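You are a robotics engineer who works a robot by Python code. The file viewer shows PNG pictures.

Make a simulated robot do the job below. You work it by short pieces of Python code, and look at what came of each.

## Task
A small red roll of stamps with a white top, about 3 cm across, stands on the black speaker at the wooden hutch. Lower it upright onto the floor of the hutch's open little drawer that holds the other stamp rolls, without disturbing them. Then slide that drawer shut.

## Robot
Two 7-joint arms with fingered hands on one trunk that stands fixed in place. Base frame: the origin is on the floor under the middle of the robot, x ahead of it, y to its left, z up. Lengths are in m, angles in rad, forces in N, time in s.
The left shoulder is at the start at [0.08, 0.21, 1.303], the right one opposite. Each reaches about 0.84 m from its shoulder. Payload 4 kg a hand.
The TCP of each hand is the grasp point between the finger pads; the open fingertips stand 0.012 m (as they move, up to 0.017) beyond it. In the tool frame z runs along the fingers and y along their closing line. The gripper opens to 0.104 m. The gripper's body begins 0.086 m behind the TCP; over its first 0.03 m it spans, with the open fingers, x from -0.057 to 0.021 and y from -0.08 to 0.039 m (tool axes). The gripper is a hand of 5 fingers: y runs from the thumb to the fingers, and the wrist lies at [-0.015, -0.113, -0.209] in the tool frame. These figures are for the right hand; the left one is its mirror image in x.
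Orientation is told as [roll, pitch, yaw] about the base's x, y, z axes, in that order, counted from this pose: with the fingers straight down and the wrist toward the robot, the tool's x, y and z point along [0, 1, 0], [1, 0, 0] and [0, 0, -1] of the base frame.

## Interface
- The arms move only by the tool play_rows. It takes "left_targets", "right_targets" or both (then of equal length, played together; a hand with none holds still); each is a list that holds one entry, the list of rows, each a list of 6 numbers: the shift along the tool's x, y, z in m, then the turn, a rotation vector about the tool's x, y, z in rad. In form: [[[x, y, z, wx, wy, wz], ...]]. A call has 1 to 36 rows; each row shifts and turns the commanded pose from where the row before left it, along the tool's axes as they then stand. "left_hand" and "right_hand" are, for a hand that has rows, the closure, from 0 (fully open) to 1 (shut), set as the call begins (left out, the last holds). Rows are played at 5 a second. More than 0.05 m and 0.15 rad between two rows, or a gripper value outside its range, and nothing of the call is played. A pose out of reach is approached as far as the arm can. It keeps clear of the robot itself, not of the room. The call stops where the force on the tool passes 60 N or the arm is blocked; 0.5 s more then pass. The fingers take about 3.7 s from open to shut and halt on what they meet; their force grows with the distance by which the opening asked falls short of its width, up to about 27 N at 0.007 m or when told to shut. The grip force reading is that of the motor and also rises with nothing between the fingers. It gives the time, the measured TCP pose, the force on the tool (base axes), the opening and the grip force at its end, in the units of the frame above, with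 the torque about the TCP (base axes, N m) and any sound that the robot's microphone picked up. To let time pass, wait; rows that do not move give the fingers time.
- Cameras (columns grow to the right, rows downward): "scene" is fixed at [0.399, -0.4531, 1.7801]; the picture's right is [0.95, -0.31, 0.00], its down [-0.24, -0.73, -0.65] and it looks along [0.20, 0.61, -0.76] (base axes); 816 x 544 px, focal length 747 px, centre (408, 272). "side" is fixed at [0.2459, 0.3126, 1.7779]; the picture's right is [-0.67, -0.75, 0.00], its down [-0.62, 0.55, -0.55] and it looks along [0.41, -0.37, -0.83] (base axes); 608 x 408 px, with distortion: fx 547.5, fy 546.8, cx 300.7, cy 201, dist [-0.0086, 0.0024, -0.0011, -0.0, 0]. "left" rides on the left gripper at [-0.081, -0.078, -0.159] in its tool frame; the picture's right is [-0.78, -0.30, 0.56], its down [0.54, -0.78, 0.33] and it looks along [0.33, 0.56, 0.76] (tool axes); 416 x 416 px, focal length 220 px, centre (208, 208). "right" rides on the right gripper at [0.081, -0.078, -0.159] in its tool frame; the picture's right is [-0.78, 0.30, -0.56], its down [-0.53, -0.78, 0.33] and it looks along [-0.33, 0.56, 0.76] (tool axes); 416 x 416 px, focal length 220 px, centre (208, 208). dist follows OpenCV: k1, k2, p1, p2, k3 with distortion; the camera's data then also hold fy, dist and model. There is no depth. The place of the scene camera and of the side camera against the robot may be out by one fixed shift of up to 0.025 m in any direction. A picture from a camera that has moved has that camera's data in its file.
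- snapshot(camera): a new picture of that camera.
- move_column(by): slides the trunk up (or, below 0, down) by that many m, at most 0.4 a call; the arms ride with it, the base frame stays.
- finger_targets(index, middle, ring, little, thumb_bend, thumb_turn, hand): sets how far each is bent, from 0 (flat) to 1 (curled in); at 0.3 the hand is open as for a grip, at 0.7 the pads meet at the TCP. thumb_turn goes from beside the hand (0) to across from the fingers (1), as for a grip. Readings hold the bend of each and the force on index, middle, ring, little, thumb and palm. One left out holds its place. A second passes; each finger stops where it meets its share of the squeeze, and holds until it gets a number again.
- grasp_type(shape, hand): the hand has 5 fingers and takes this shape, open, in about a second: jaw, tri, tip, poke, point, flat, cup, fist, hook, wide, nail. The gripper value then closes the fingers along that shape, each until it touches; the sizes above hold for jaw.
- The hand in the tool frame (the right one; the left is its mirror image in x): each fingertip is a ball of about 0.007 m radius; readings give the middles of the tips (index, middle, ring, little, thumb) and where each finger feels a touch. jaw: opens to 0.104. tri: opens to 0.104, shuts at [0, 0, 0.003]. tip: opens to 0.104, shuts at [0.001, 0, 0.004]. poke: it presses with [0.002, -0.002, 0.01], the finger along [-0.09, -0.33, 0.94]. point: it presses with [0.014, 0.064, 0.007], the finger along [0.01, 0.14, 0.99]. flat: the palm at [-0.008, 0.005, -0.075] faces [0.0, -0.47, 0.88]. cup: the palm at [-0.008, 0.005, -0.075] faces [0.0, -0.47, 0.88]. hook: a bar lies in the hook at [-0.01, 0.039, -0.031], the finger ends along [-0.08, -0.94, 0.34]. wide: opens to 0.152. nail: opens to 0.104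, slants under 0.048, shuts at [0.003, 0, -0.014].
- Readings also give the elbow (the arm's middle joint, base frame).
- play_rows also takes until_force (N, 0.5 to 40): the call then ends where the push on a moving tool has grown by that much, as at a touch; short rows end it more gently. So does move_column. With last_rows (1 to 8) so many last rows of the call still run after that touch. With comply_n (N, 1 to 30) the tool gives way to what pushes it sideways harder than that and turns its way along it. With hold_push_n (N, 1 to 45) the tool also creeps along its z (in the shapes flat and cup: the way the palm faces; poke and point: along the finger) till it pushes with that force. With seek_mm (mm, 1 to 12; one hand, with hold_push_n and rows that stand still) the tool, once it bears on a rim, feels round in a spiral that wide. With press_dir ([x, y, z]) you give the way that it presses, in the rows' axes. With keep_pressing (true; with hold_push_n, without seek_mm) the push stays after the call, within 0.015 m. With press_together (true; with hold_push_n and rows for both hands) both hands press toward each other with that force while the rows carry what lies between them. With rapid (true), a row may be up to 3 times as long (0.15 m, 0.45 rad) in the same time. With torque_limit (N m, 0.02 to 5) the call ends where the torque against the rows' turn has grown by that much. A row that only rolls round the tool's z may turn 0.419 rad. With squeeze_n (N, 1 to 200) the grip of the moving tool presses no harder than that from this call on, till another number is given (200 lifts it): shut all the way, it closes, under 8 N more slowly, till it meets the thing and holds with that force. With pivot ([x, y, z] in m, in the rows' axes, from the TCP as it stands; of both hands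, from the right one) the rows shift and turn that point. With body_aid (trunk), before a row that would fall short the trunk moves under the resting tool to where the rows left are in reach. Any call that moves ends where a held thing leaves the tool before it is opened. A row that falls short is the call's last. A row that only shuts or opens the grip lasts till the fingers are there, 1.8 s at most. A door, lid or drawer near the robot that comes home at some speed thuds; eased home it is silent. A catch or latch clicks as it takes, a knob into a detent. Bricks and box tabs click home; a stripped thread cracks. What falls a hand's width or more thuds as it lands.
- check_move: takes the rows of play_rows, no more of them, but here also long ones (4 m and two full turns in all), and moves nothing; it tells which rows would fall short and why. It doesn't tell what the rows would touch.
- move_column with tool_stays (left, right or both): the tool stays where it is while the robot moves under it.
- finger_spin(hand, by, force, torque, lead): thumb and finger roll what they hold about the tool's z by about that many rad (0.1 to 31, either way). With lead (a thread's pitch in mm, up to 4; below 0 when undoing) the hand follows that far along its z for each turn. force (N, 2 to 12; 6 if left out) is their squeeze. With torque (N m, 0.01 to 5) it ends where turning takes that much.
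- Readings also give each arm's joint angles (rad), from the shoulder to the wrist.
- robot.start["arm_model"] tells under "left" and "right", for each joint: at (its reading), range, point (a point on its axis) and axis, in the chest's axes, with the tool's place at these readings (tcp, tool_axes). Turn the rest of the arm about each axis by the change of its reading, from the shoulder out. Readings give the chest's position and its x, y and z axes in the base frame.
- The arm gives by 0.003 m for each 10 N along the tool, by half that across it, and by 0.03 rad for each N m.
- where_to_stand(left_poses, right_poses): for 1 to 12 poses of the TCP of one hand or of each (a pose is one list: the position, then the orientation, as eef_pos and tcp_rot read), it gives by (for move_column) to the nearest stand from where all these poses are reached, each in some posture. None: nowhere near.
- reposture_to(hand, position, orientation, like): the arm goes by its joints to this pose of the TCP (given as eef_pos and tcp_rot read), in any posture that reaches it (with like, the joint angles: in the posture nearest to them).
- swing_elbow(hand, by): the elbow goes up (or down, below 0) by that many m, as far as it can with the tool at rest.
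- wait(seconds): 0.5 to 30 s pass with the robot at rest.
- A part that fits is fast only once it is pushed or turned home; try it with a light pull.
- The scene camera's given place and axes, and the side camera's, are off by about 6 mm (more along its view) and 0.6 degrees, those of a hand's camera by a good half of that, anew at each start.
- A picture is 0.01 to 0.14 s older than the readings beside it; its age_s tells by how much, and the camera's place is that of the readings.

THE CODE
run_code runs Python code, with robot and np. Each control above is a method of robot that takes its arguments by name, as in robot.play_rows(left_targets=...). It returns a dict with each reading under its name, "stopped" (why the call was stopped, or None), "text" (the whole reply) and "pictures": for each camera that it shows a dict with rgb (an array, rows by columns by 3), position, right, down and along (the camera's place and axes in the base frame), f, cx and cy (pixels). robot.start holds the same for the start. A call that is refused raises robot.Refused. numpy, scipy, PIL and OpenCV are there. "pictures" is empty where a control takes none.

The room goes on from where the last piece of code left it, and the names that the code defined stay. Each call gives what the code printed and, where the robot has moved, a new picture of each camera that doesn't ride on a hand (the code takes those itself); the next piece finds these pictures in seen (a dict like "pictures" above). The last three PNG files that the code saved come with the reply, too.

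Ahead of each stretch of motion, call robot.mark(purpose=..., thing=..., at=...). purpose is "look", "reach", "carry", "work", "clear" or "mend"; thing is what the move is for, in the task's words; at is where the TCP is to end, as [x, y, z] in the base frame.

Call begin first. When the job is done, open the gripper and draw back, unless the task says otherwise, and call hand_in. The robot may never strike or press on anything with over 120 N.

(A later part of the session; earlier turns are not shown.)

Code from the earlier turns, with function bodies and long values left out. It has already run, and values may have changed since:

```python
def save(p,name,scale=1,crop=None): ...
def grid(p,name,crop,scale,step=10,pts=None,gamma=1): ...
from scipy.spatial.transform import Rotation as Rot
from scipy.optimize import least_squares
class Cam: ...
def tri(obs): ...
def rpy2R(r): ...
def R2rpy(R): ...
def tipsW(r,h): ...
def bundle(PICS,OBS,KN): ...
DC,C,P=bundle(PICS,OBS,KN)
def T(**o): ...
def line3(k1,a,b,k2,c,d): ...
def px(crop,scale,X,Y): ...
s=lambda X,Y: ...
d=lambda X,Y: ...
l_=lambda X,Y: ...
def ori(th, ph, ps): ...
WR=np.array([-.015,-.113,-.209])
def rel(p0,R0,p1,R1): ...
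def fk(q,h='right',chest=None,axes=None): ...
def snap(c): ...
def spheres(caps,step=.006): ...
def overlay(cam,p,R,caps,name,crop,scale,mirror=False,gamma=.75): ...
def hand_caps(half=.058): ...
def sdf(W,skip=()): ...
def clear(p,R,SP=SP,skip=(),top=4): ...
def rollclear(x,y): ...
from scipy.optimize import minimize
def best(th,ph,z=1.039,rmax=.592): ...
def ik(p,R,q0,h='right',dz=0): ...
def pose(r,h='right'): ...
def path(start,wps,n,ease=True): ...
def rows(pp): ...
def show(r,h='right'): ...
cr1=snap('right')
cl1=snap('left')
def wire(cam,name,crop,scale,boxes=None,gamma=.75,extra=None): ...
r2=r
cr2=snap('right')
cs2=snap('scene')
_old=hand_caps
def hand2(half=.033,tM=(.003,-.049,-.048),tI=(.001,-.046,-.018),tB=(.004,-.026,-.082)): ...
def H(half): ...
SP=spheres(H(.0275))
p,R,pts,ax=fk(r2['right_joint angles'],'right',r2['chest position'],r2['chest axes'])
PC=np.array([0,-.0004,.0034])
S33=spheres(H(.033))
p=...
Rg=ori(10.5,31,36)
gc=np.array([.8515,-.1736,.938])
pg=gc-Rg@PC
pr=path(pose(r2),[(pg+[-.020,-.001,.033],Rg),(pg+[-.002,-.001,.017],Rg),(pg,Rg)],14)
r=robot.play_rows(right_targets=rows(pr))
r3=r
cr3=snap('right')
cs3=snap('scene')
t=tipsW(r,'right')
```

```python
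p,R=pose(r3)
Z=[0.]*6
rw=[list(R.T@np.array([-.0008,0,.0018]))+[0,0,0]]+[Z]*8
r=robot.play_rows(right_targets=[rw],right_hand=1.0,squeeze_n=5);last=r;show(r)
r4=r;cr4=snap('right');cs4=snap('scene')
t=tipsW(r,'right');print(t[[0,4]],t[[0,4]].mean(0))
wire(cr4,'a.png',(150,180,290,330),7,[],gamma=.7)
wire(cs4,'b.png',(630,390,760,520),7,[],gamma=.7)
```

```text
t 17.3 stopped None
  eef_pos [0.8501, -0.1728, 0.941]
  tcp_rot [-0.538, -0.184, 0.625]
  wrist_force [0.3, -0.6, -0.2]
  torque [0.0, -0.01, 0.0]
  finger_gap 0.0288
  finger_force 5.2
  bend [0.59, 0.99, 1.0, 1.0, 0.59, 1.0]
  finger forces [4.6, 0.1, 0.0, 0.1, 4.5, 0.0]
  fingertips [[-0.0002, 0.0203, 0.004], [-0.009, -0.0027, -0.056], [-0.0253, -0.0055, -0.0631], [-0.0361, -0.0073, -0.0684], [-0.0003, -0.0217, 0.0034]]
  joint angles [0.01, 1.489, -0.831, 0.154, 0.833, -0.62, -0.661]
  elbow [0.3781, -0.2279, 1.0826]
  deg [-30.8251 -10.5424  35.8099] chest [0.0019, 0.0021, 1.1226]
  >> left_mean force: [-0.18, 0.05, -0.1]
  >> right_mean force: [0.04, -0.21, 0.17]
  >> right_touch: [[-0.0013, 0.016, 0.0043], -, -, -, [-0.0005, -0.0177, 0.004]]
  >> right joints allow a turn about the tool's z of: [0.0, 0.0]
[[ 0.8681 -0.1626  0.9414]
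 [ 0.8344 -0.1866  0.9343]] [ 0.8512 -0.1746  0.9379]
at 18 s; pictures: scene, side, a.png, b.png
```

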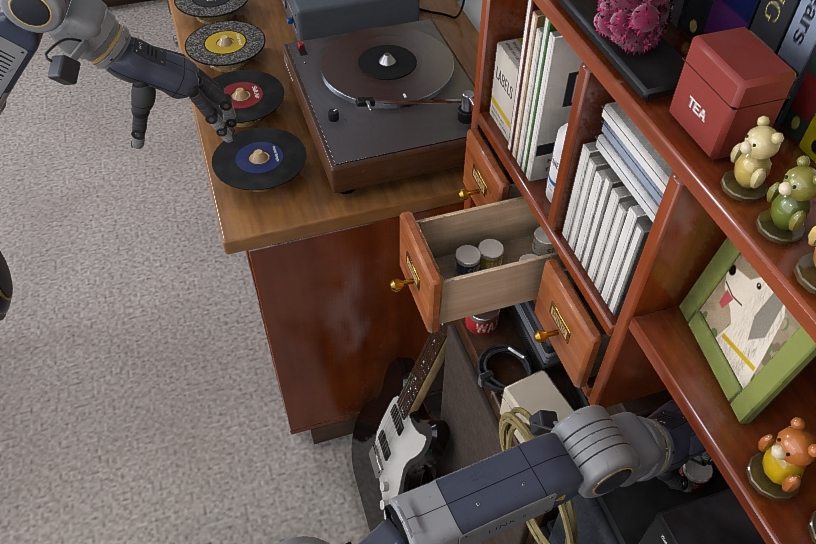

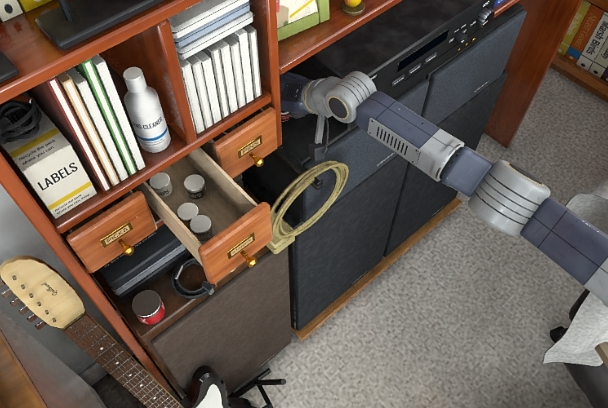

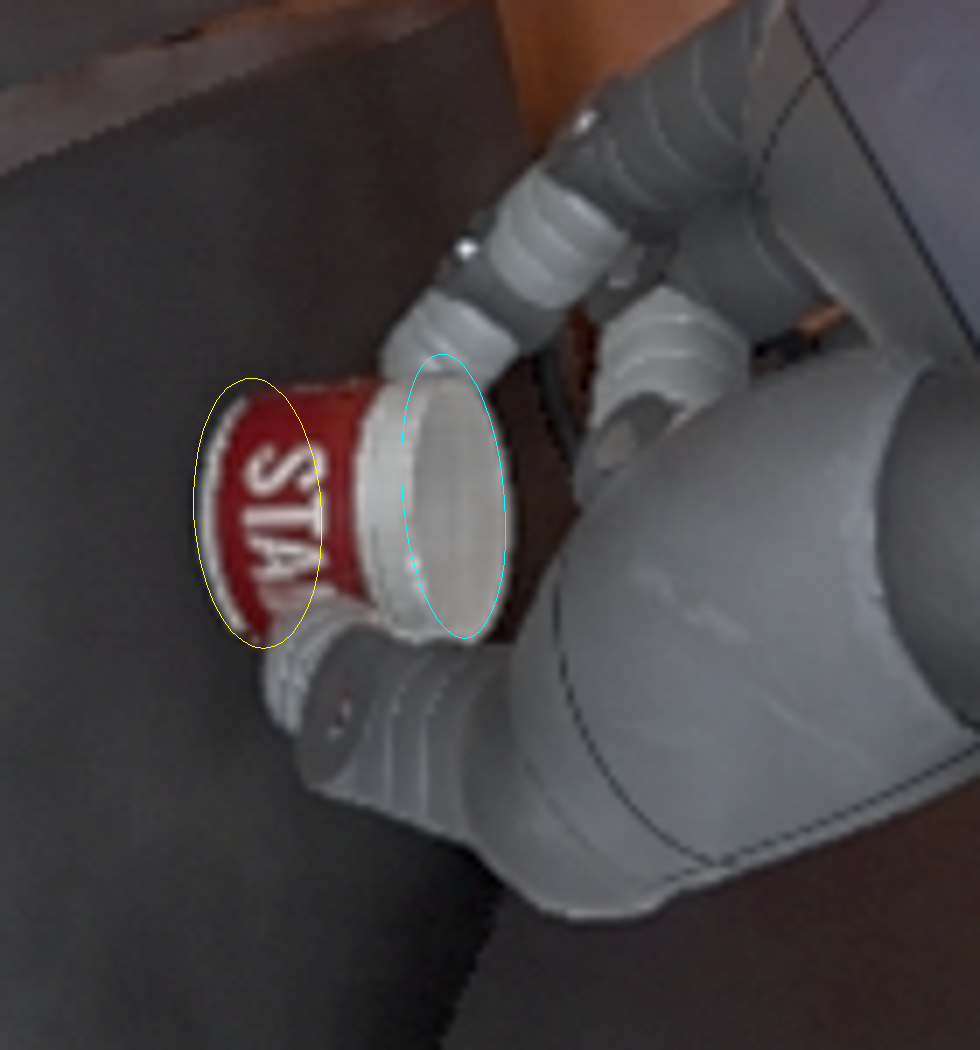

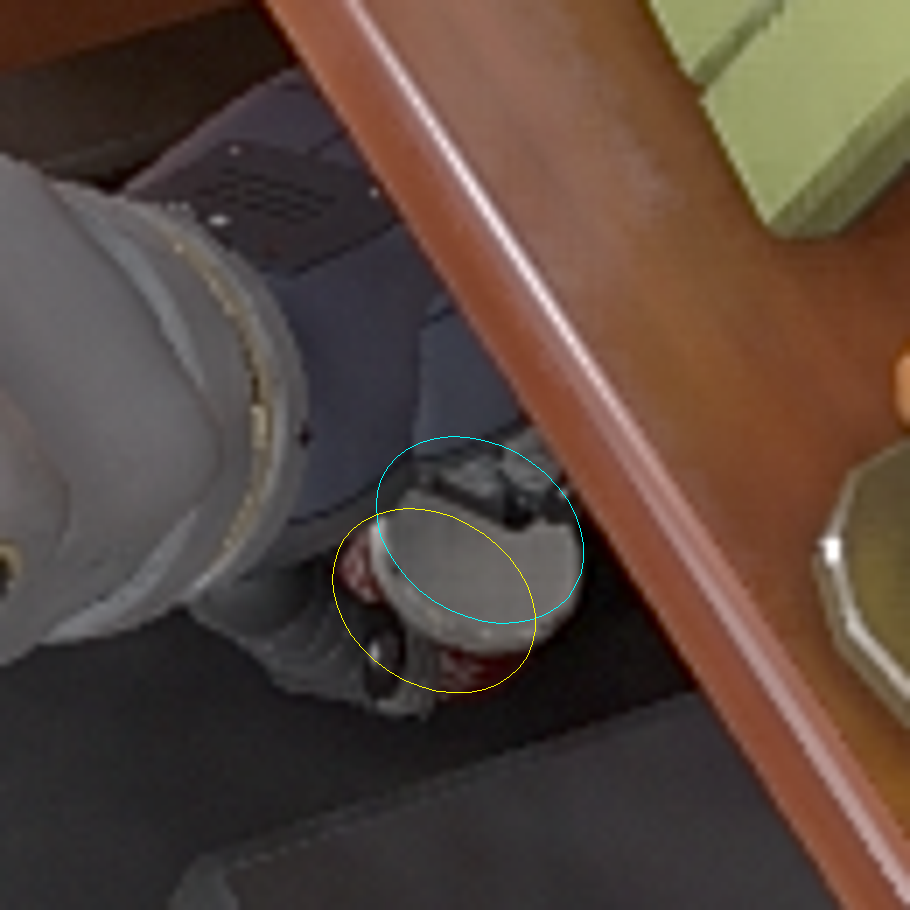

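```python
p,R=pose(r4)
out=np.array([.665,-.160,1.015])
pr=path((p,R),[(p+[-.004,0,.016],R),([.80,-.174,.985],R),([.73,-.174,1.01],R),(out,ori(9,31,30))],16)
print([clear(a,b,SP,top=1)[0] for a,b in pr])
ck=robot.check_move(right_targets=rows(pr))['text'];print(ck)
if ck.startswith('every'):
    robot.mark(purpose='carry',thing='red roll of stamps',at=list(out+[0,0,.125]))
    r=robot.play_rows(right_targets=rows(pr));last=r;show(r)
    if r['stopped'] is None and r['right_finger_gap']>.024:
        r=robot.move_column(by=.125);last=r;show(r)
r5=last;cr5=snap('right');cs5=snap('scene');cd5=snap('side');cl5=snap('left')
grid(cr5.rgb,'a.png',(160,205,250,295),11,10,gamma=.8)
for c,n,w in((cs5,'b.png',45),(cd5,'c.png',35)):
    u=c.proj(pose(r5)[0]).astype(int);grid(c.rgb,n,(u[0]-w,u[1]-w,u[0]+w,u[1]+w),10,10,gamma=.8)
```

```text
[(0.0045, 'spk', 'ttip'), (0.0132, 'spk', 'ttip'), (0.0219, 'hutchL', 'palm'), (0.0221, 'hutchL', 'palm'), (0.0225, 'hutchL', 'palm'), (0.0229, 'hutchL', 'palm'), (0.023, 'hutchL', 'palm'), (0.023, 'hutchL', 'palm'), (0.0245, 'hutchL', 'palm'), (0.03, 'hutchL', 'idx'), (0.0349, 'hutchL', 'idx'), (0.0385, 'hutchL', 'idx'), (0.0411, 'coil', 'ttip'), (0.0403, 'coil', 'ttip'), (0.0395, 'coil', 'ttip'), (0.0399, 'coil', 'ttip'), (0.0413, 'coil', 'ttip')]
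every row is in reach
right fingertips at the last pose, as now bent (base frame): [[0.683, -0.151, 1.015], [0.644, -0.146, 1.067], [0.645, -0.158, 1.08], [0.646, -0.165, 1.091], [0.647, -0.171, 1.009]]
t 21.9 stopped None
  eef_pos [0.6639, -0.157, 1.0155]
  tcp_rot [-0.545, -0.156, 0.529]
  wrist_force [0.6, -0.5, -0.4]
  torque [0.01, -0.04, -0.04]
  finger_gap 0.0281
  finger_force 4.8
  bend [0.6, 0.99, 1.0, 1.0, 0.59, 1.0]
  finger forces [4.8, 0.1, 0.0, 0.0, 4.9, 0.0]
  fingertips [[-0.0002, 0.0203, 0.004], [-0.0098, -0.003, -0.0575], [-0.0246, -0.0053, -0.0641], [-0.0361, -0.0062, -0.069], [-0.0011, -0.0223, 0.0029]]
  joint angles [0.459, 1.3, -1.011, 1.463, 0.532, -1.365, 0.045]
  elbow [0.3297, -0.3523, 1.0329]
  deg [-31.2262  -8.9381  30.3095] chest [0.0029, 0.0009, 1.1222]
  >> right_touch: [[-0.0014, 0.0148, 0.0043], -, -, -, [-0.0014, -0.017, 0.0049]]
  >> right joints allow a turn about the tool's z of: [2.443, -1.745]
t 24.0 stopped None
  eef_pos [0.6654, -0.158, 1.1394]
  tcp_rot [-0.548, -0.157, 0.53]
  wrist_force [0.4, -0.2, 0.0]
  torque [0.0, 0.04, 0.02]
  finger_gap 0.0265
  finger_force 5.0
  bend [0.59, 0.99, 1.0, 1.0, 0.6, 1.0]
  finger forces [4.4, 0.1, 0.1, 0.0, 4.4, 0.1]
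  fingertips [[-0.0001, 0.0211, 0.0042], [-0.0098, -0.003, -0.0575], [-0.0246, -0.0053, -0.0641], [-0.0361, -0.0062, -0.069], [-0.0001, -0.022, 0.0029]]
  joint angles [0.464, 1.309, -1.023, 1.463, 0.541, -1.36, 0.052]
  elbow [0.3265, -0.3518, 1.1595]
  deg [-31.3981  -8.9954  30.3668] chest [0.0029, 0.0005, 1.2468]
  >> right_touch: [[-0.0012, 0.016, 0.0042], -, -, -, [0.0005, -0.0157, 0.0049]]
at 24 s; pictures: scene, side, a.png, b.png, c.png
```

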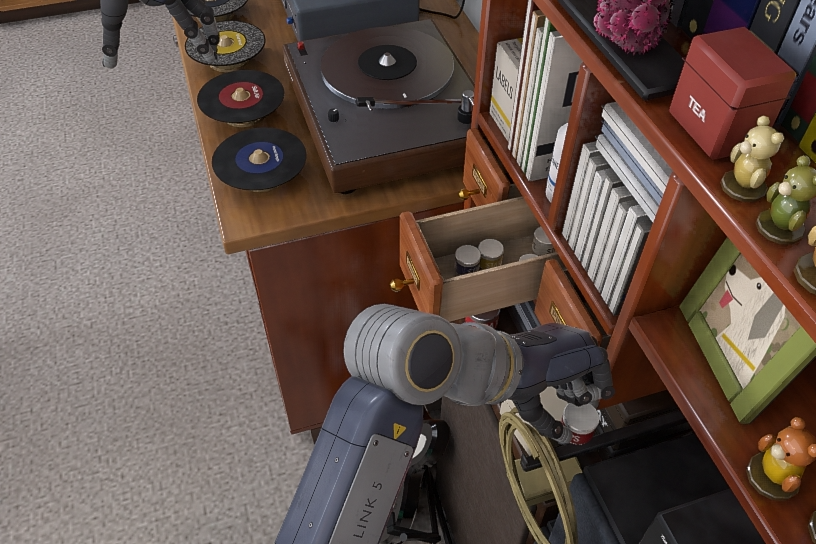

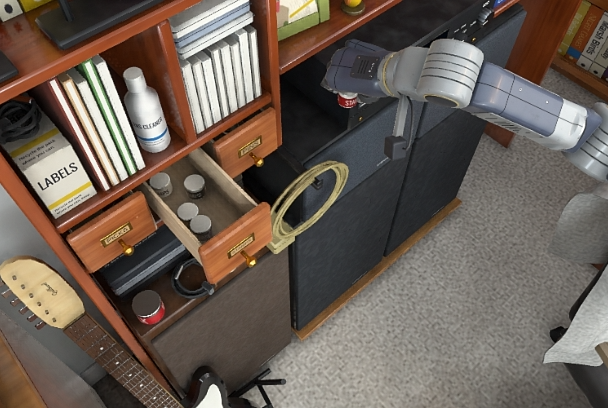

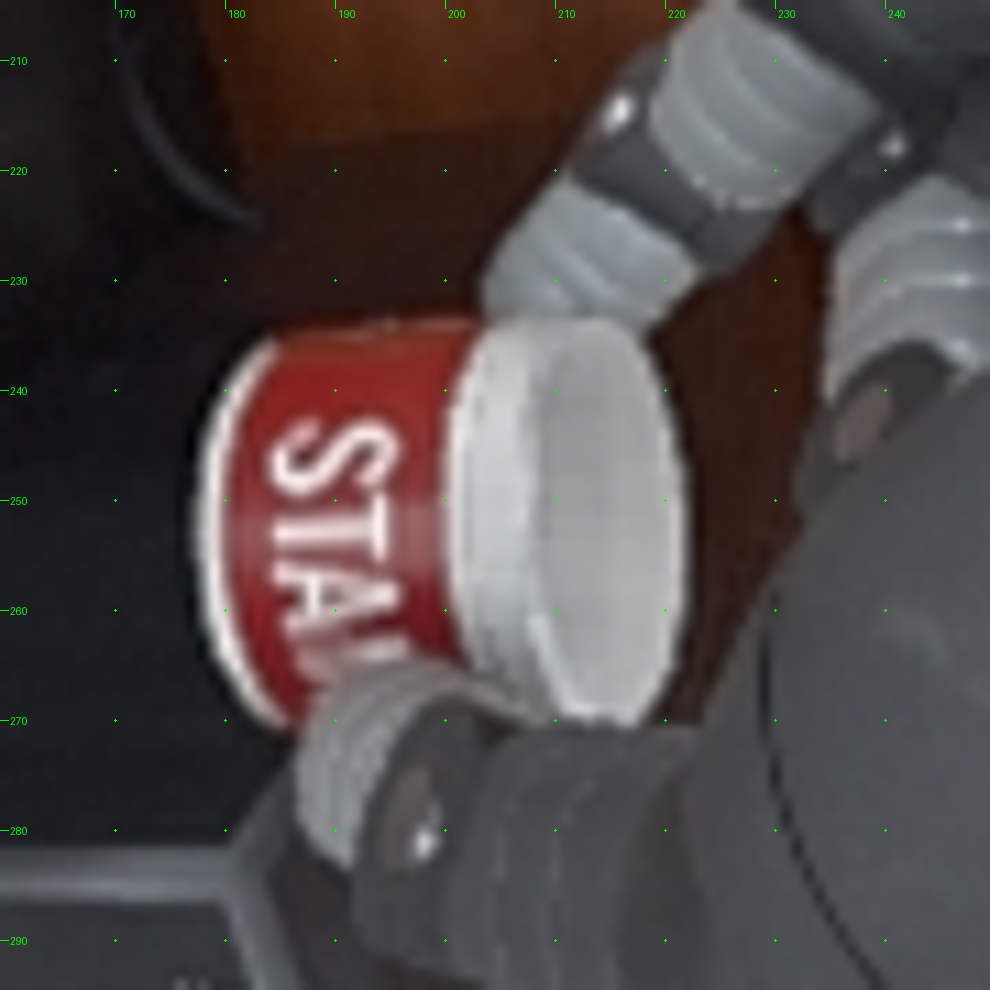

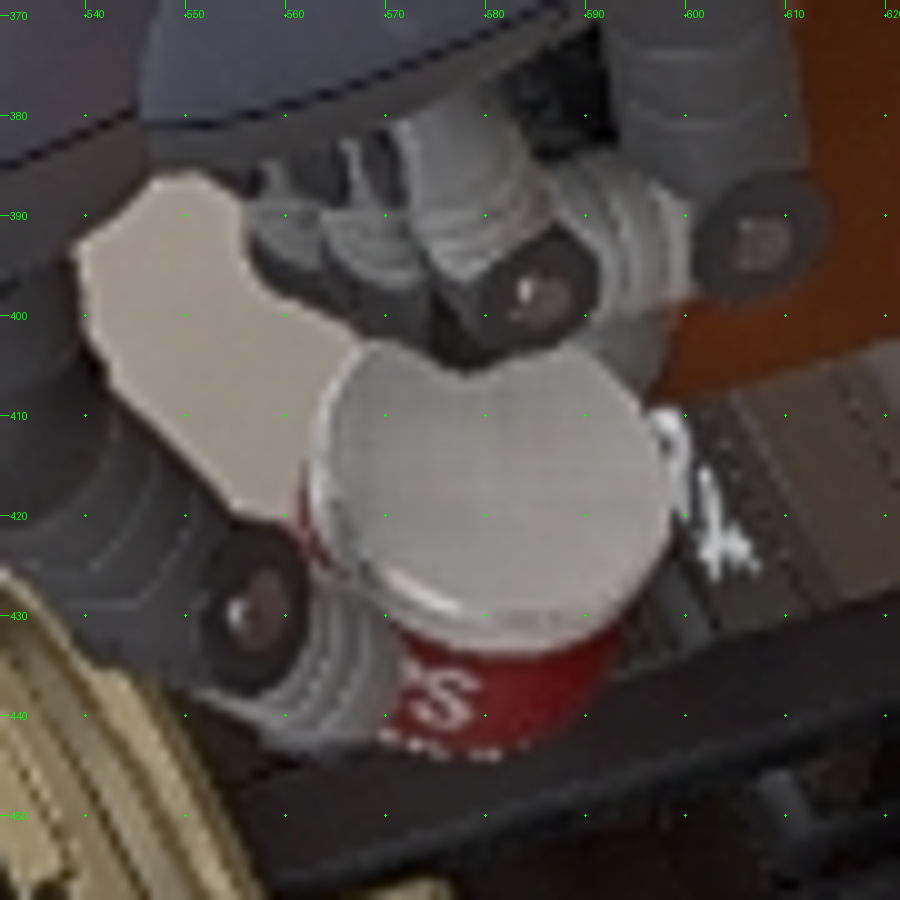

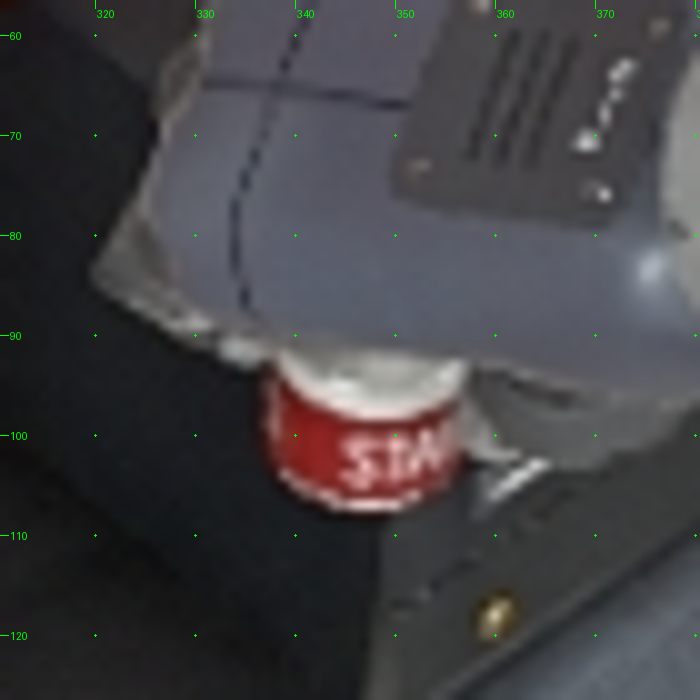

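```python
def PX(o,s_,L): return np.array([px(o,s_,*q) for q in L])
E=[(cr5,'bot',PX((160,205),11,[(270,340),(225,390),(200,460),(195,530),(205,610),(240,690),(280,730)])),
(cr5,'top',PX((160,205),11,[(630,325),(665,400),(685,500),(685,600),(665,690),(640,722),(545,370),(528,450),(525,540),(535,630),(565,705)])),
(cr5,'cap',PX((160,205),11,[(490,330),(455,410),(443,510),(450,600),(470,660)])),
(cs5,'top',PX((532,369),10,[(365,342),(325,400),(320,480),(360,560),(440,610),(530,625),(610,595),(665,520),(655,425),(600,365)])),
(cs5,'cap',PX((532,369),10,[(400,625),(480,652),(560,650),(620,615),(308,490)])),
(cs5,'bot',PX((532,369),10,[(400,745),(480,762),(560,740),(610,680)])),
(cd5,'bot',PX((311,57),10,[(275,465),(320,503),(370,513),(420,497),(455,462)])),
(cd5,'cap',PX((311,57),10,[(290,385),(330,412),(380,422),(430,412)]))]
an=np.linspace(0,2*np.pi,720);CI=np.c_[np.cos(an),np.sin(an),0*an]
def circ(x,kind):
    Q=Rot.from_rotvec([x[3],x[4],0]).as_matrix()
    rr,hh={'top':(x[5],0),'cap':(x[6],x[8]),'bot':(x[7],x[9])}[kind]
    return x[:3]+(CI*rr-[0,0,hh])@Q.T
def fres(x):
    o=[]
    for c,k,U in E:
        off=x[10:12] if c is cs5 else x[12:14] if c is cd5 else 0
        V=c.proj(circ(x,k))+off;i=np.linalg.norm(U[:,None]-V[None,:-1],axis=2).argmin(1)
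        tt=V[i+1]-V[i];tt/=np.linalg.norm(tt,axis=1)[:,None];dv=U-V[i]
        o+=list((dv[:,0]*tt[:,1]-dv[:,1]*tt[:,0])/.4)
    return np.r_[o,x[10:14]/1.5]
p5,R5=pose(r5)
so=least_squares(fres,np.r_[p5+[0,0,.006],0,0,.016,.0165,.016,.006,.026,0,0,0,0],x_scale=[.001]*3+[.03]*2+[.001]*5+[1]*4)
x=so.x;print(x,np.std(so.fun),np.degrees(x[3:5]))
axT=R5.T@Rot.from_rotvec([x[3],x[4],0]).apply([0,0,1]);topT=R5.T@(x[:3]-p5);botT=topT-axT*x[9]
print('axis tool',axT,'top',topT,'bot',botT,'upright th,ph',np.degrees(np.arcsin(axT[1])),np.degrees(np.arctan2(-axT[0],-axT[2])))
def H(half):
    c=[x for x in hand2(half,tM=(.007,-.043,-.051),tI=(.004,-.040,-.019),tB=(.006,-.024,-.081)) if x[0]!='curl']
    for M,Pp,D,Tt in [([-.010,.028,-.070],[-.012,.028,-.031],[-.009,.000,-.041],[-.0095,-.003,-.056]),
                     ([-.029,.024,-.072],[-.029,.022,-.034],[-.027,-.004,-.046],[-.025,-.0055,-.063]),
                     ([-.045,.014,-.076],[-.044,.015,-.043],[-.040,-.004,-.052],[-.036,-.007,-.068])]:
        c+=[('curl',np.array(M),np.array(Pp),.011,.009),('curl',np.array(Pp),np.array(D),.009,.008),('curl',np.array(D),np.array(Tt),.008,.007)]
    return c
overlay(cr5,p5,R5,H(.021),'a.png',(150,140,416,416),3.5)
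overlay(cs5,p5,R5,H(.021),'b.png',(440,300,630,460),6)
overlay(cd5,p5,R5,H(.021),'c.png',(310,25,450,170),7)
```

```text
[ 0.6664 -0.1611  1.1471  0.0056 -0.0322  0.0164  0.0164  0.0162  0.0064  0.0279 -0.5268  2.2288  0.3414  0.8355] 0.5157393718318894 [ 0.3211 -1.8455]
axis tool [-0.507   0.126  -0.8527] top [-0.0068  0.0005 -0.0049] bot [ 0.0074 -0.003   0.0189] upright th,ph 7.240209245920008 30.73699419713948
at 24 s; pictures: a.png, b.png, c.png
```

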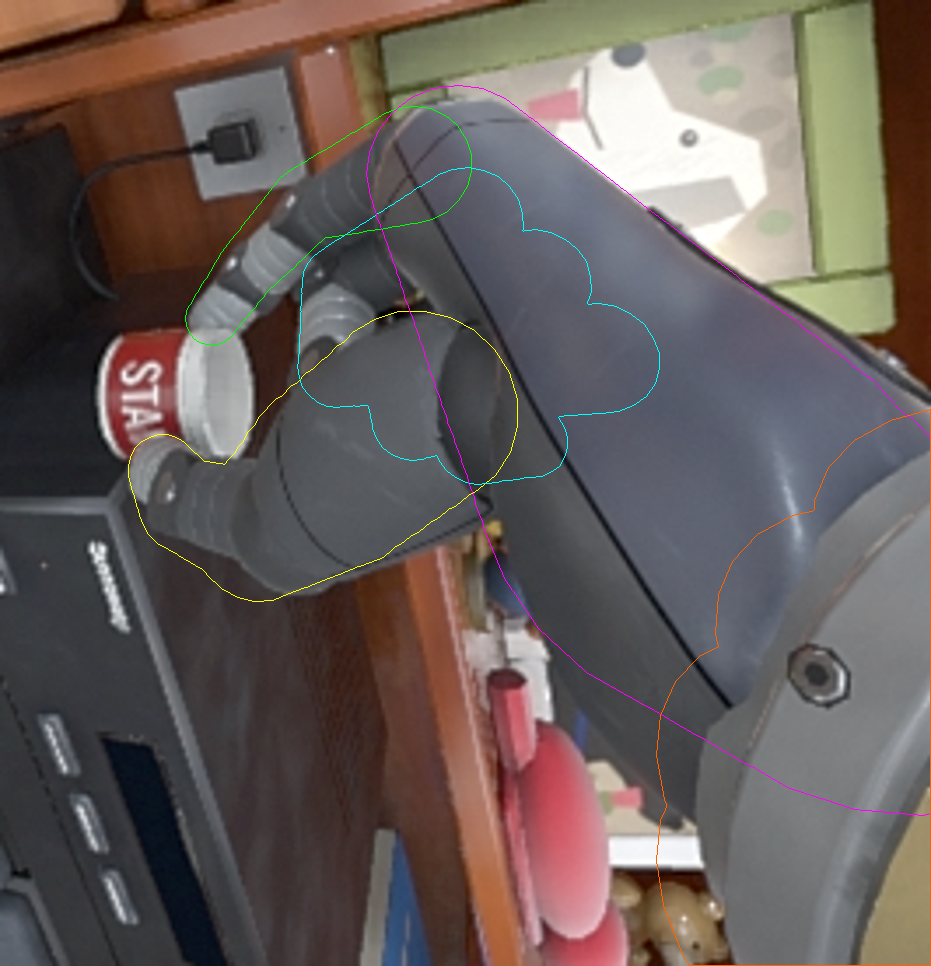

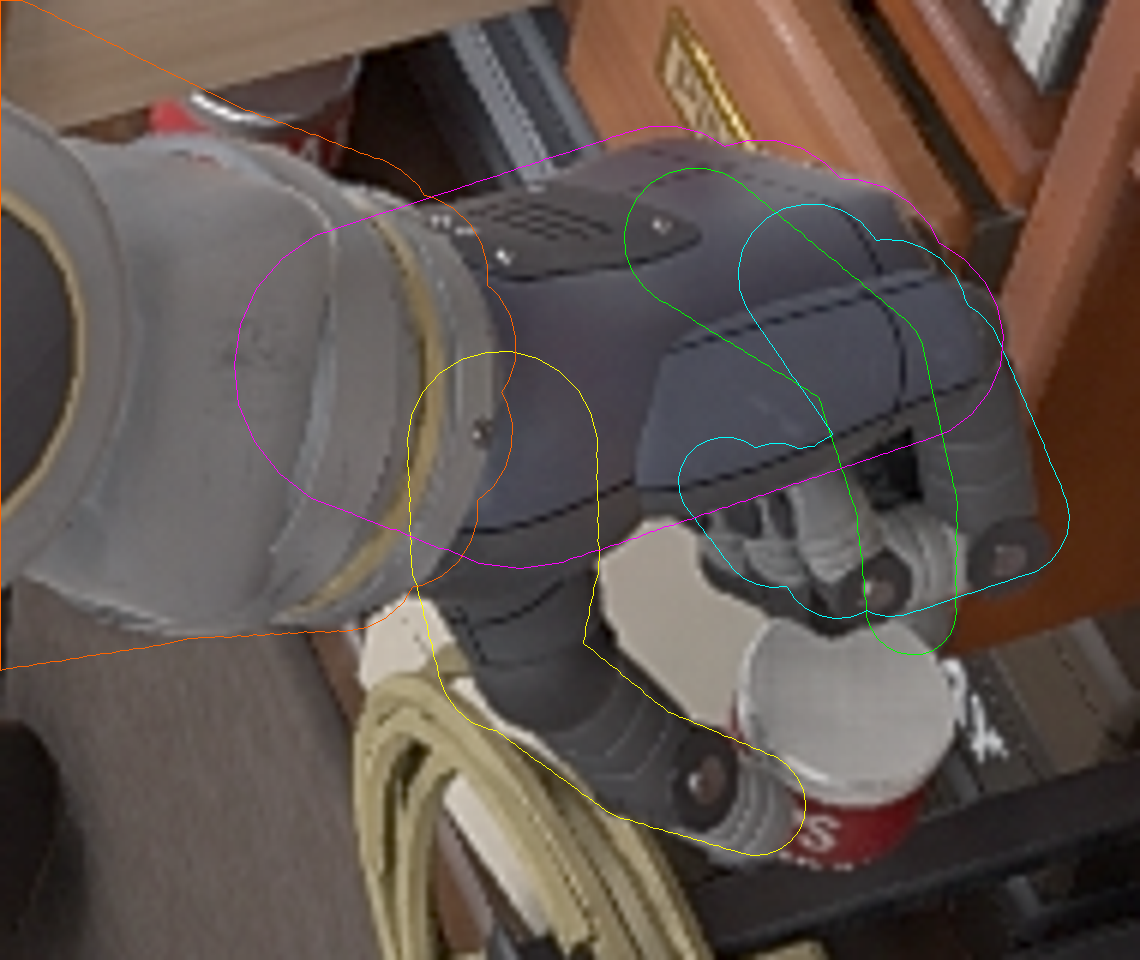

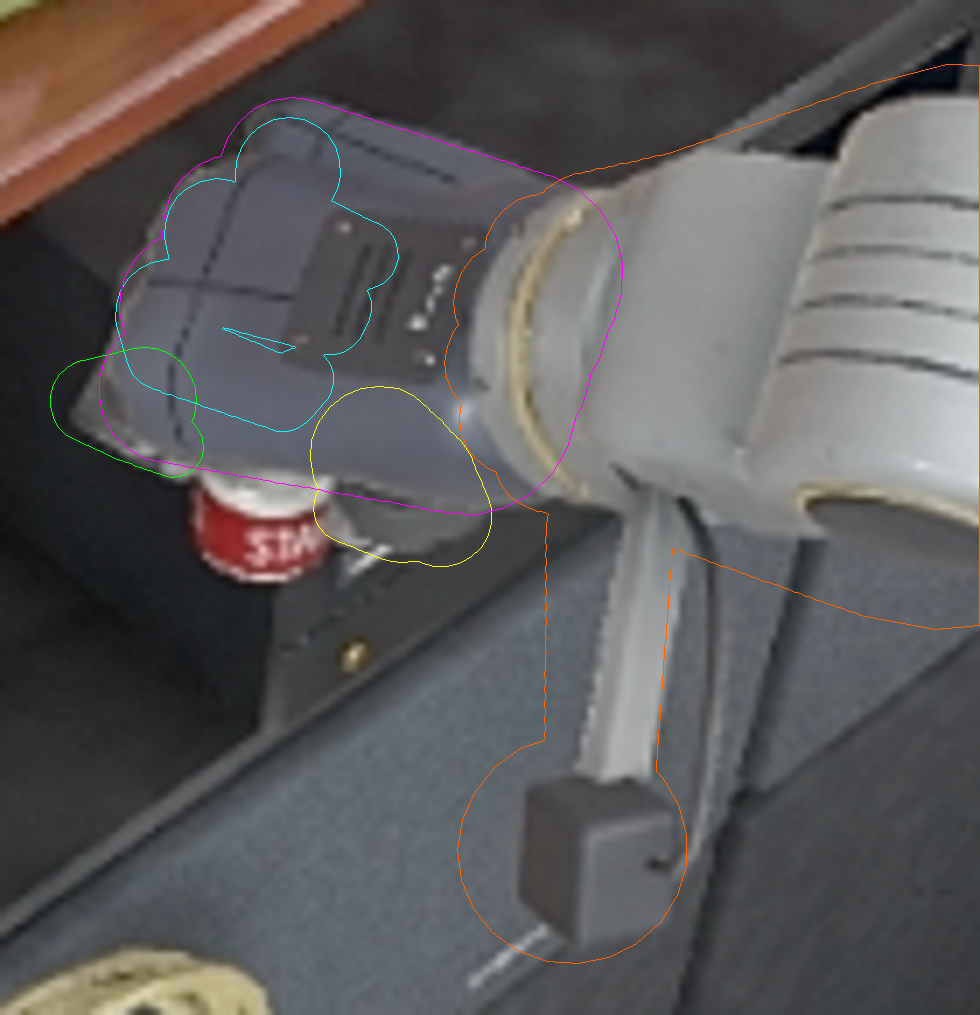

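```python
_H1=H
def H(half):
    c=[x for x in _H1(half) if x[0] not in('idx','itip')]
    if half>.024: c+=[x for x in _old(half) if x[0]=='curl']
    k=half-.033
    iM=np.array([.010,.024,-.074]);iP=np.array([.005,.041+k*.45,-.034]);iD=np.array([.002,.038+k*.75,-.010]);iT=np.array([0,half,.004])
    return c+[('idx',iM,iP,.011,.009),('idx',iP,iD,.009,.008),('itip',iD,iT,.008,.007)]
SP=spheres(H(.027));SPc=spheres(H(.021))
def best2(th,ph,rmax=.594):
    def f(v):
        R=ori(th,ph,v[2]*1000);p=np.array([v[0],v[1],1.048])-R@topT
        N,X,Rr=SP;o=sdf(p+X@R.T,skip=('spk','amp','shelf','coil','coil2','knobR','shelf2','C'))
        w=p+R@WR;re=np.hypot(w[0]-.08,w[1]+.21)
        return -min(min((dd-Rr).min() for dd in o.values()),rollclear(v[0],v[1]))+max(0,re-rmax)
    rs=[minimize(f,x0,method='Nelder-Mead',options=dict(xatol=2e-4,fatol=5e-5,initial_simplex=np.array(x0)+np.r_[np.zeros((1,3)),np.eye(3)*[.01,.005,.015]])) for x0 in ([.68,.1,0.01],[.69,.1,.03])]
    b=min(rs,key=lambda r:r.fun);v=b.x;R=ori(th,ph,v[2]*1000);p=np.array([v[0],v[1],1.048])-R@topT
    print(th,ph,'clr %.4f'%-b.fun,v*[1,1,1000],round(rollclear(*v[:2]),4),clear(p,R,SP,top=7))
for a in [(7,31),(7,29),(7,27),(9,29),(9,27),(5,30)]: best2(*a)
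```

```text
7 31 clr 0.0050 [ 0.6878  0.0971 10.8618] 0.0066 [(0.005, 'B', 'idx'), (0.0051, 'Dk', 'idx'), (0.0051, 'wallR', 'curl'), (0.0072, 'front', 'palm'), (0.0082, 'wallL', 'palm'), (0.0089, 'front2', 'thb'), (0.0174, 'A', 'thb')]
7 29 clr 0.0048 [ 0.6886  0.099  10.0839] 0.0085 [(0.0048, 'B', 'idx'), (0.0048, 'Dk', 'itip'), (0.0048, 'wallR', 'curl'), (0.0095, 'wallL', 'palm'), (0.01, 'front', 'palm'), (0.0101, 'front2', 'thb'), (0.0155, 'A', 'thb')]
7 27 clr 0.0046 [0.689  0.1008 9.2154] 0.0085 [(0.0046, 'B', 'idx'), (0.0046, 'wallR', 'curl'), (0.0048, 'Dk', 'itip'), (0.0109, 'front2', 'thb'), (0.0109, 'wallL', 'palm'), (0.0124, 'front', 'palm'), (0.0136, 'A', 'ttip')]
9 29 clr 0.0054 [0.6874 0.1001 8.0059] 0.0087 [(0.0054, 'B', 'idx'), (0.0054, 'wallR', 'curl'), (0.0055, 'Dk', 'itip'), (0.0071, 'front', 'palm'), (0.009, 'front2', 'thb'), (0.0093, 'wallL', 'palm'), (0.014, 'A', 'thb')]
9 27 clr 0.0050 [0.6883 0.1018 7.2394] 0.0073 [(0.005, 'B', 'idx'), (0.0051, 'Dk', 'itip'), (0.0051, 'wallR', 'curl'), (0.0097, 'front', 'palm'), (0.0101, 'front2', 'thb'), (0.0108, 'wallL', 'palm'), (0.012, 'A', 'thb')]
5 30 clr 0.0044 [ 0.6889  0.0968 12.5253] 0.0063 [(0.0044, 'B', 'idx'), (0.0044, 'Dk', 'idx'), (0.0044, 'wallR', 'curl'), (0.0091, 'wallL', 'palm'), (0.0102, 'front2', 'thb'), (0.0111, 'front', 'palm'), (0.0184, 'A', 'thb')]
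at 24 s; pictures: none, as the robot has not moved
```

```python
Rp=ori(8,30.5,9);pp=np.array([.686,.098,1.048])-Rp@topT
print(pp,clear(pp,Rp,SP,top=7),np.hypot(*((pp+Rp@WR)[:2]-[.08,-.21])))
hov=pp+[0,0,.088]
pr=path((p5,R5),[([.672,-.03,1.15],ori(8.5,31,20)),(hov+[-.002,-.02,.010],ori(8,30.5,10.5)),(hov,Rp)],18)
print([clear(a,b,SP,top=1)[0] for a,b in pr])
ck=robot.check_move(right_targets=rows(pr+[(pp+[0,0,.04],Rp),(pp-[0,0,.005],Rp)]))['text'];print(ck)
if ck.startswith('every'):
    robot.mark(purpose='carry',thing='red roll of stamps',at=list(pp))
    r=robot.play_rows(right_targets=rows(pr));last=r;show(r)
    r6=last;cr6=snap('right');cs6=snap('scene');cd6=snap('side');cl6=snap('left')
    p6,R6=pose(r6);top6=p6+R6@topT;print(top6)
    wire(cr6,'a.png',(0,100,300,416),3.5,['front','front2','wallL','wallR'],extra=[top6,np.r_[top6[:2],1.048]])
    wire(cs6,'b.png',(390,180,570,340),6,['front','wallL','wallR'],extra=[top6,np.r_[top6[:2],1.048]])
    wire(cl6,'c.png',(230,0,380,130),7,['front','wallL','wallR'],extra=[top6])
```

```text
[0.686  0.1014 1.0403] [(0.005, 'wallR', 'curl'), (0.0053, 'B', 'idx'), (0.006, 'front', 'palm'), (0.0064, 'Dk', 'itip'), (0.0075, 'front2', 'thb'), (0.0086, 'wallL', 'palm'), (0.0168, 'A', 'thb')] 0.5940550586333465
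[(0.0526, 'shelf', 'idx'), (0.0521, 'shelf', 'idx'), (0.0514, 'shelf', 'idx'), (0.0506, 'shelf', 'idx'), (0.0495, 'hutchL', 'idx'), (0.0483, 'hutchL', 'idx'), (0.0469, 'hutchL', 'idx'), (0.0453, 'hutchL', 'idx'), (0.0437, 'hutchL', 'idx'), (0.0419, 'hutchL', 'idx'), (0.0399, 'hutchL', 'idx'), (0.0376, 'hutchL', 'idx'), (0.0352, 'hutchL', 'idx'), (0.0328, 'hutchL', 'idx'), (0.0307, 'hutchU', 'idx'), (0.0287, 'hutchU', 'idx'), (0.0269, 'hutchU', 'idx'), (0.0256, 'hutchU', 'idx'), (0.0246, 'hutchU', 'idx')]
every row is in reach
right fingertips at the last pose, as now bent (base frame): [[0.707, 0.102, 1.036], [0.672, 0.12, 1.089], [0.67, 0.109, 1.103], [0.669, 0.102, 1.113], [0.665, 0.097, 1.03]]
t 28.7 stopped None
  eef_pos [0.6863, 0.1022, 1.131]
  tcp_rot [-0.528, -0.141, 0.155]
  wrist_force [0.0, 0.5, 0.4]
  torque [-0.01, -0.01, 0.0]
  finger_gap 0.0303
  finger_force 4.7
  bend [0.59, 0.99, 1.0, 1.0, 0.59, 1.0]
  finger forces [4.6, 0.1, 0.0, 0.1, 4.6, 0.1]
  fingertips [[0.0002, 0.0208, 0.0028], [-0.0098, -0.003, -0.0575], [-0.0246, -0.0053, -0.0641], [-0.0361, -0.0062, -0.069], [-0.0001, -0.022, 0.0029]]
  joint angles [-0.607, 1.618, -1.093, 0.208, 0.25, -1.337, 0.536]
  elbow [0.3365, -0.0567, 1.2507]
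  deg [-30.2522  -8.0787   8.8808] chest [0.003, 0.002, 1.2484]
  >> right_touch: [[-0.0012, 0.016, 0.0034], -, -, -, [-0.0005, -0.0166, 0.0038]]
  >> right joints allow a turn about the tool's z of: [0.0, -0.698]
[0.6863 0.0988 1.1387]
at 29 s; pictures: scene, side, a.png, b.png, c.png
```

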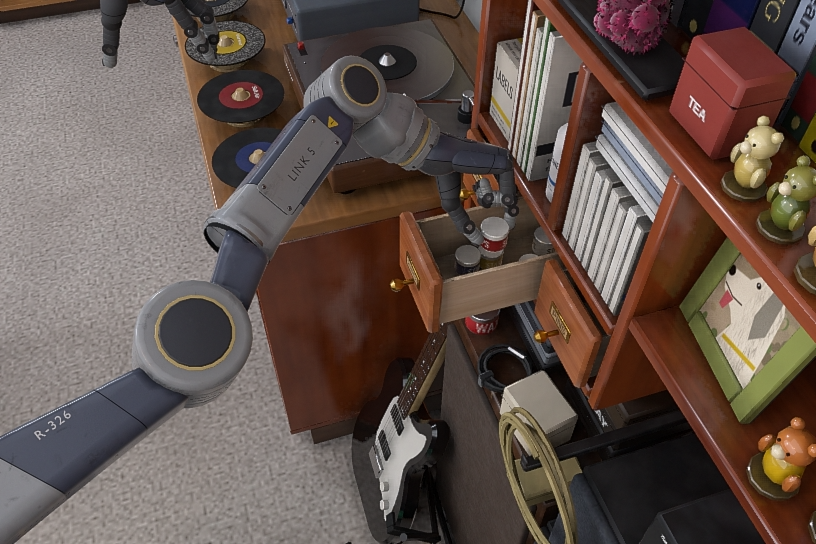

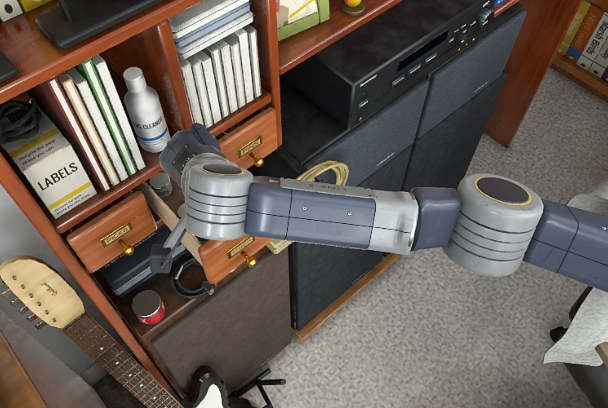

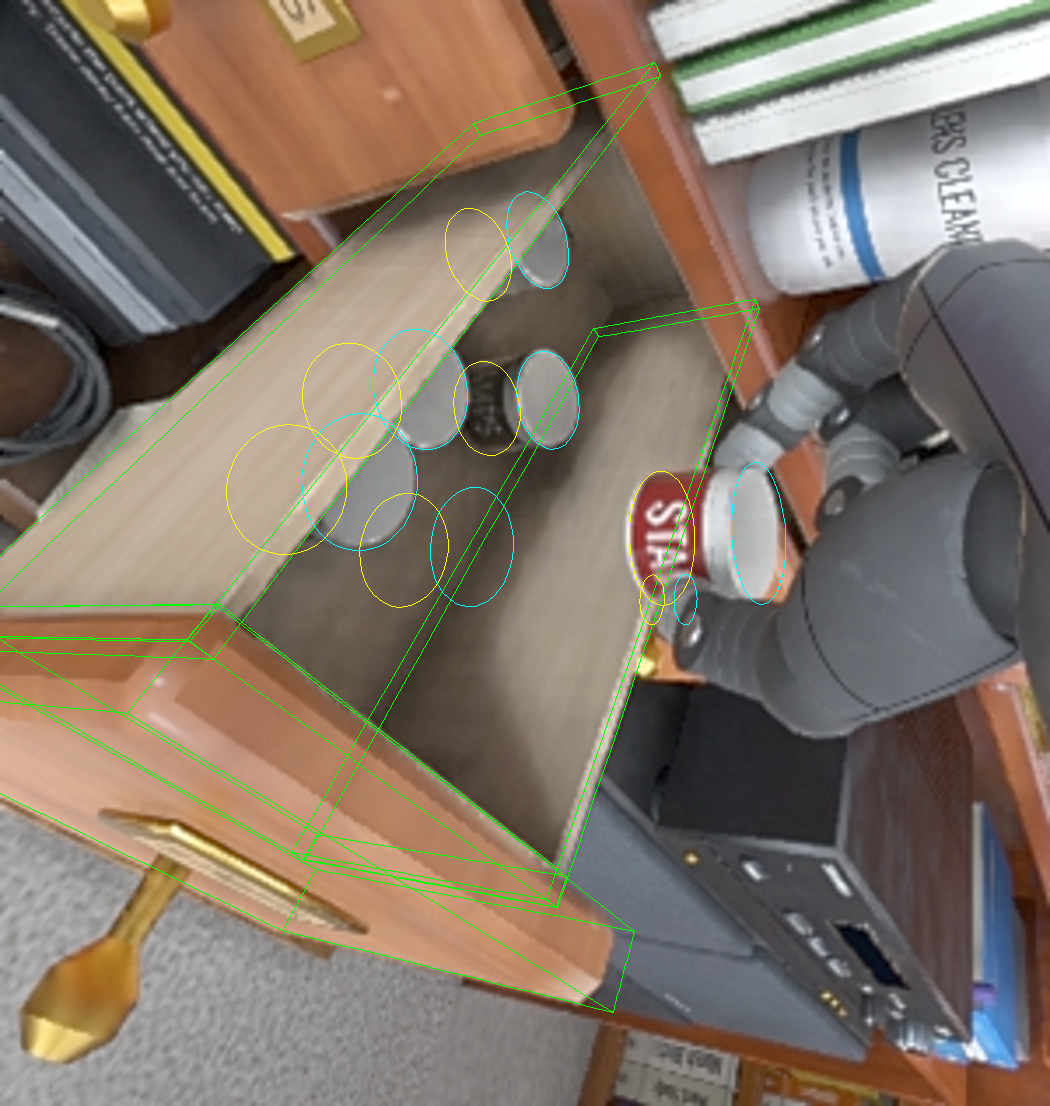

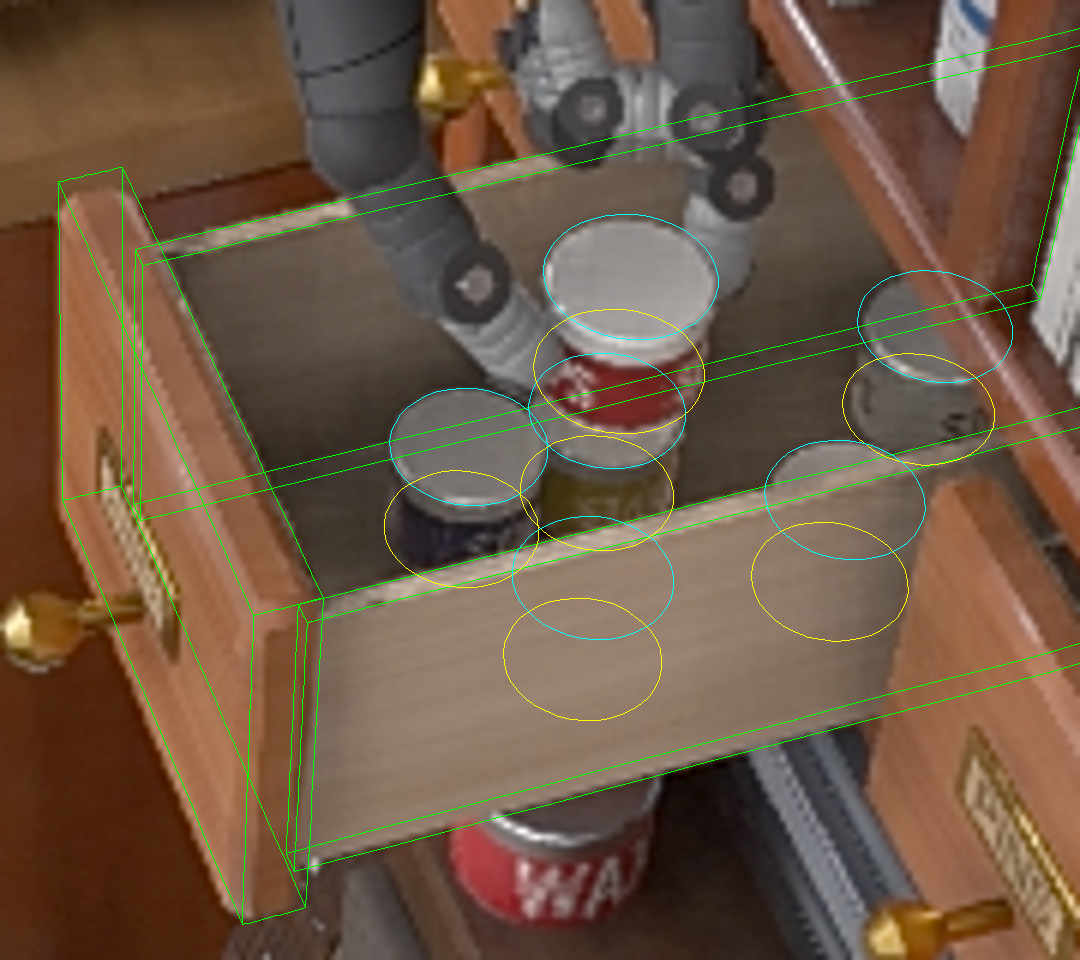

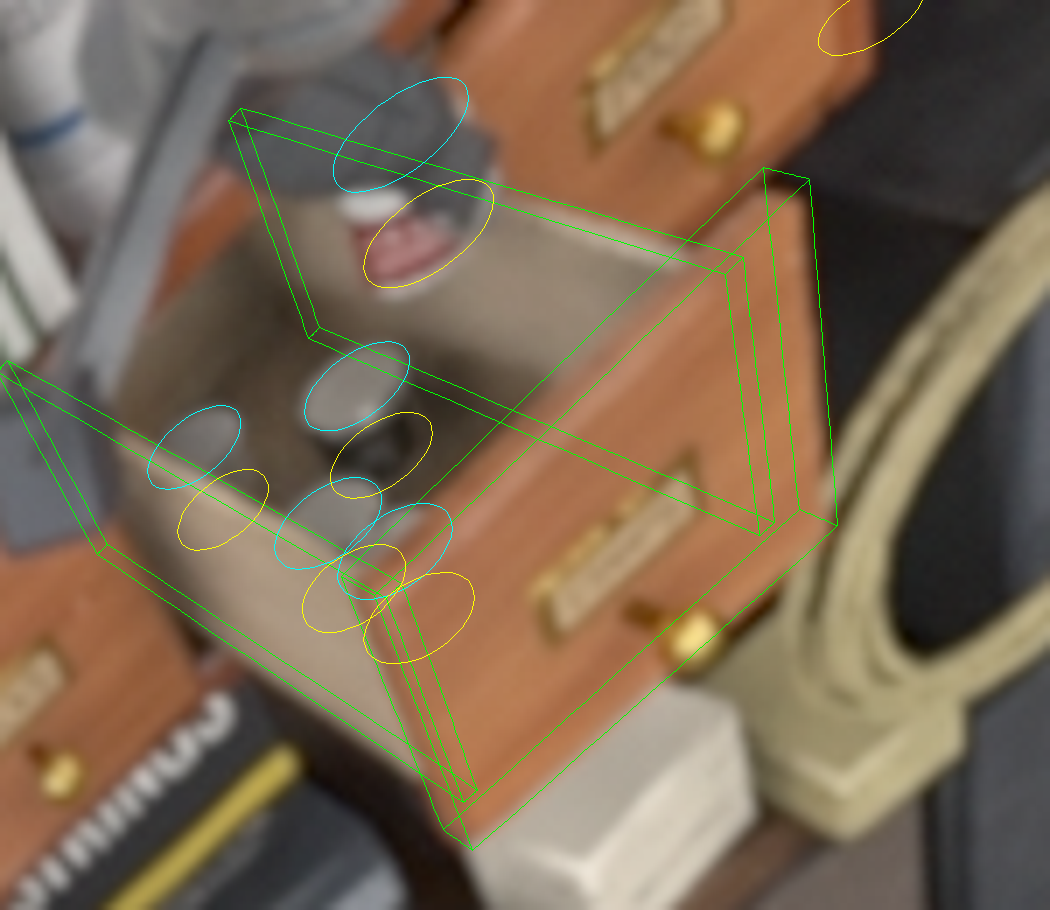

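```python
dzs=[.005]*16+[.003,.002,.002]+[.001]*8
pts_=[(p6,R6)];z=p6[2]
for i,dz in enumerate(dzs):
    z-=dz;a=min(1,(i+1)/6)
    pts_.append((np.r_[p6[:2]*(1-a)+a*np.array([.6858,.1014]),z],R6))
r=robot.play_rows(right_targets=rows(pts_),until_force=2.0);last=r;show(r)
r7=last;cr7=snap('right');cs7=snap('scene');cd7=snap('side');cl7=snap('left')
p7,R7=pose(r7);top7=p7+R7@topT;print(top7,clear(p7,R7,SPc,top=6))
wire(cr7,'a.png',(60,100,360,416),3.5,[],extra=[top7])
wire(cs7,'b.png',(390,160,570,320),6,[],extra=[top7])
wire(cl7,'c.png',(230,0,380,130),7,[],extra=[top7])
```

```text
t 34.0 stopped stopped in row 24 (right hand): the force on the tool changed by as much as was asked; the commanded pose now lies on the row's line, as far along as the tool got
  eef_pos [0.6851, 0.1003, 1.04]
  tcp_rot [-0.53, -0.139, 0.154]
  wrist_force [0.2, -0.2, 0.4]
  torque [-0.02, 0.05, 0.0]
  finger_gap 0.0276
  finger_force 4.4
  bend [0.59, 1.0, 1.0, 1.0, 0.6, 1.0]
  finger forces [4.1, 0.0, 0.0, 0.1, 4.1, 0.0]
  fingertips [[0.0002, 0.0214, 0.0041], [-0.0098, -0.003, -0.0575], [-0.0246, -0.0053, -0.0641], [-0.0361, -0.0062, -0.069], [-0.0013, -0.0225, 0.0027]]
  joint angles [-0.578, 1.45, -1.103, 0.269, 0.195, -1.271, 0.66]
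  elbow [0.3396, -0.0649, 1.2032]
  deg [-30.3668  -7.9641   8.8236] chest [0.0029, 0.0021, 1.2484]
  >> right_touch: [[-0.0019, 0.016, 0.0044], -, -, -, [-0.0022, -0.016, 0.0045]]
  >> right joints allow a turn about the tool's z of: [0.175, -0.873]
  >> stopped in row 24 (right hand): the force on the tool changed by as much as was asked; the commanded pose now lies on the row's line, as far along as the tool got
[0.6851 0.0969 1.0477] [(0.0037, 'wallR', 'curl'), (0.0051, 'B', 'idx'), (0.0055, 'front', 'palm'), (0.0073, 'front2', 'thb'), (0.0094, 'wallL', 'palm'), (0.0105, 'Dk', 'idx')]
at 34 s; pictures: scene, side, a.png, b.png, c.png
```

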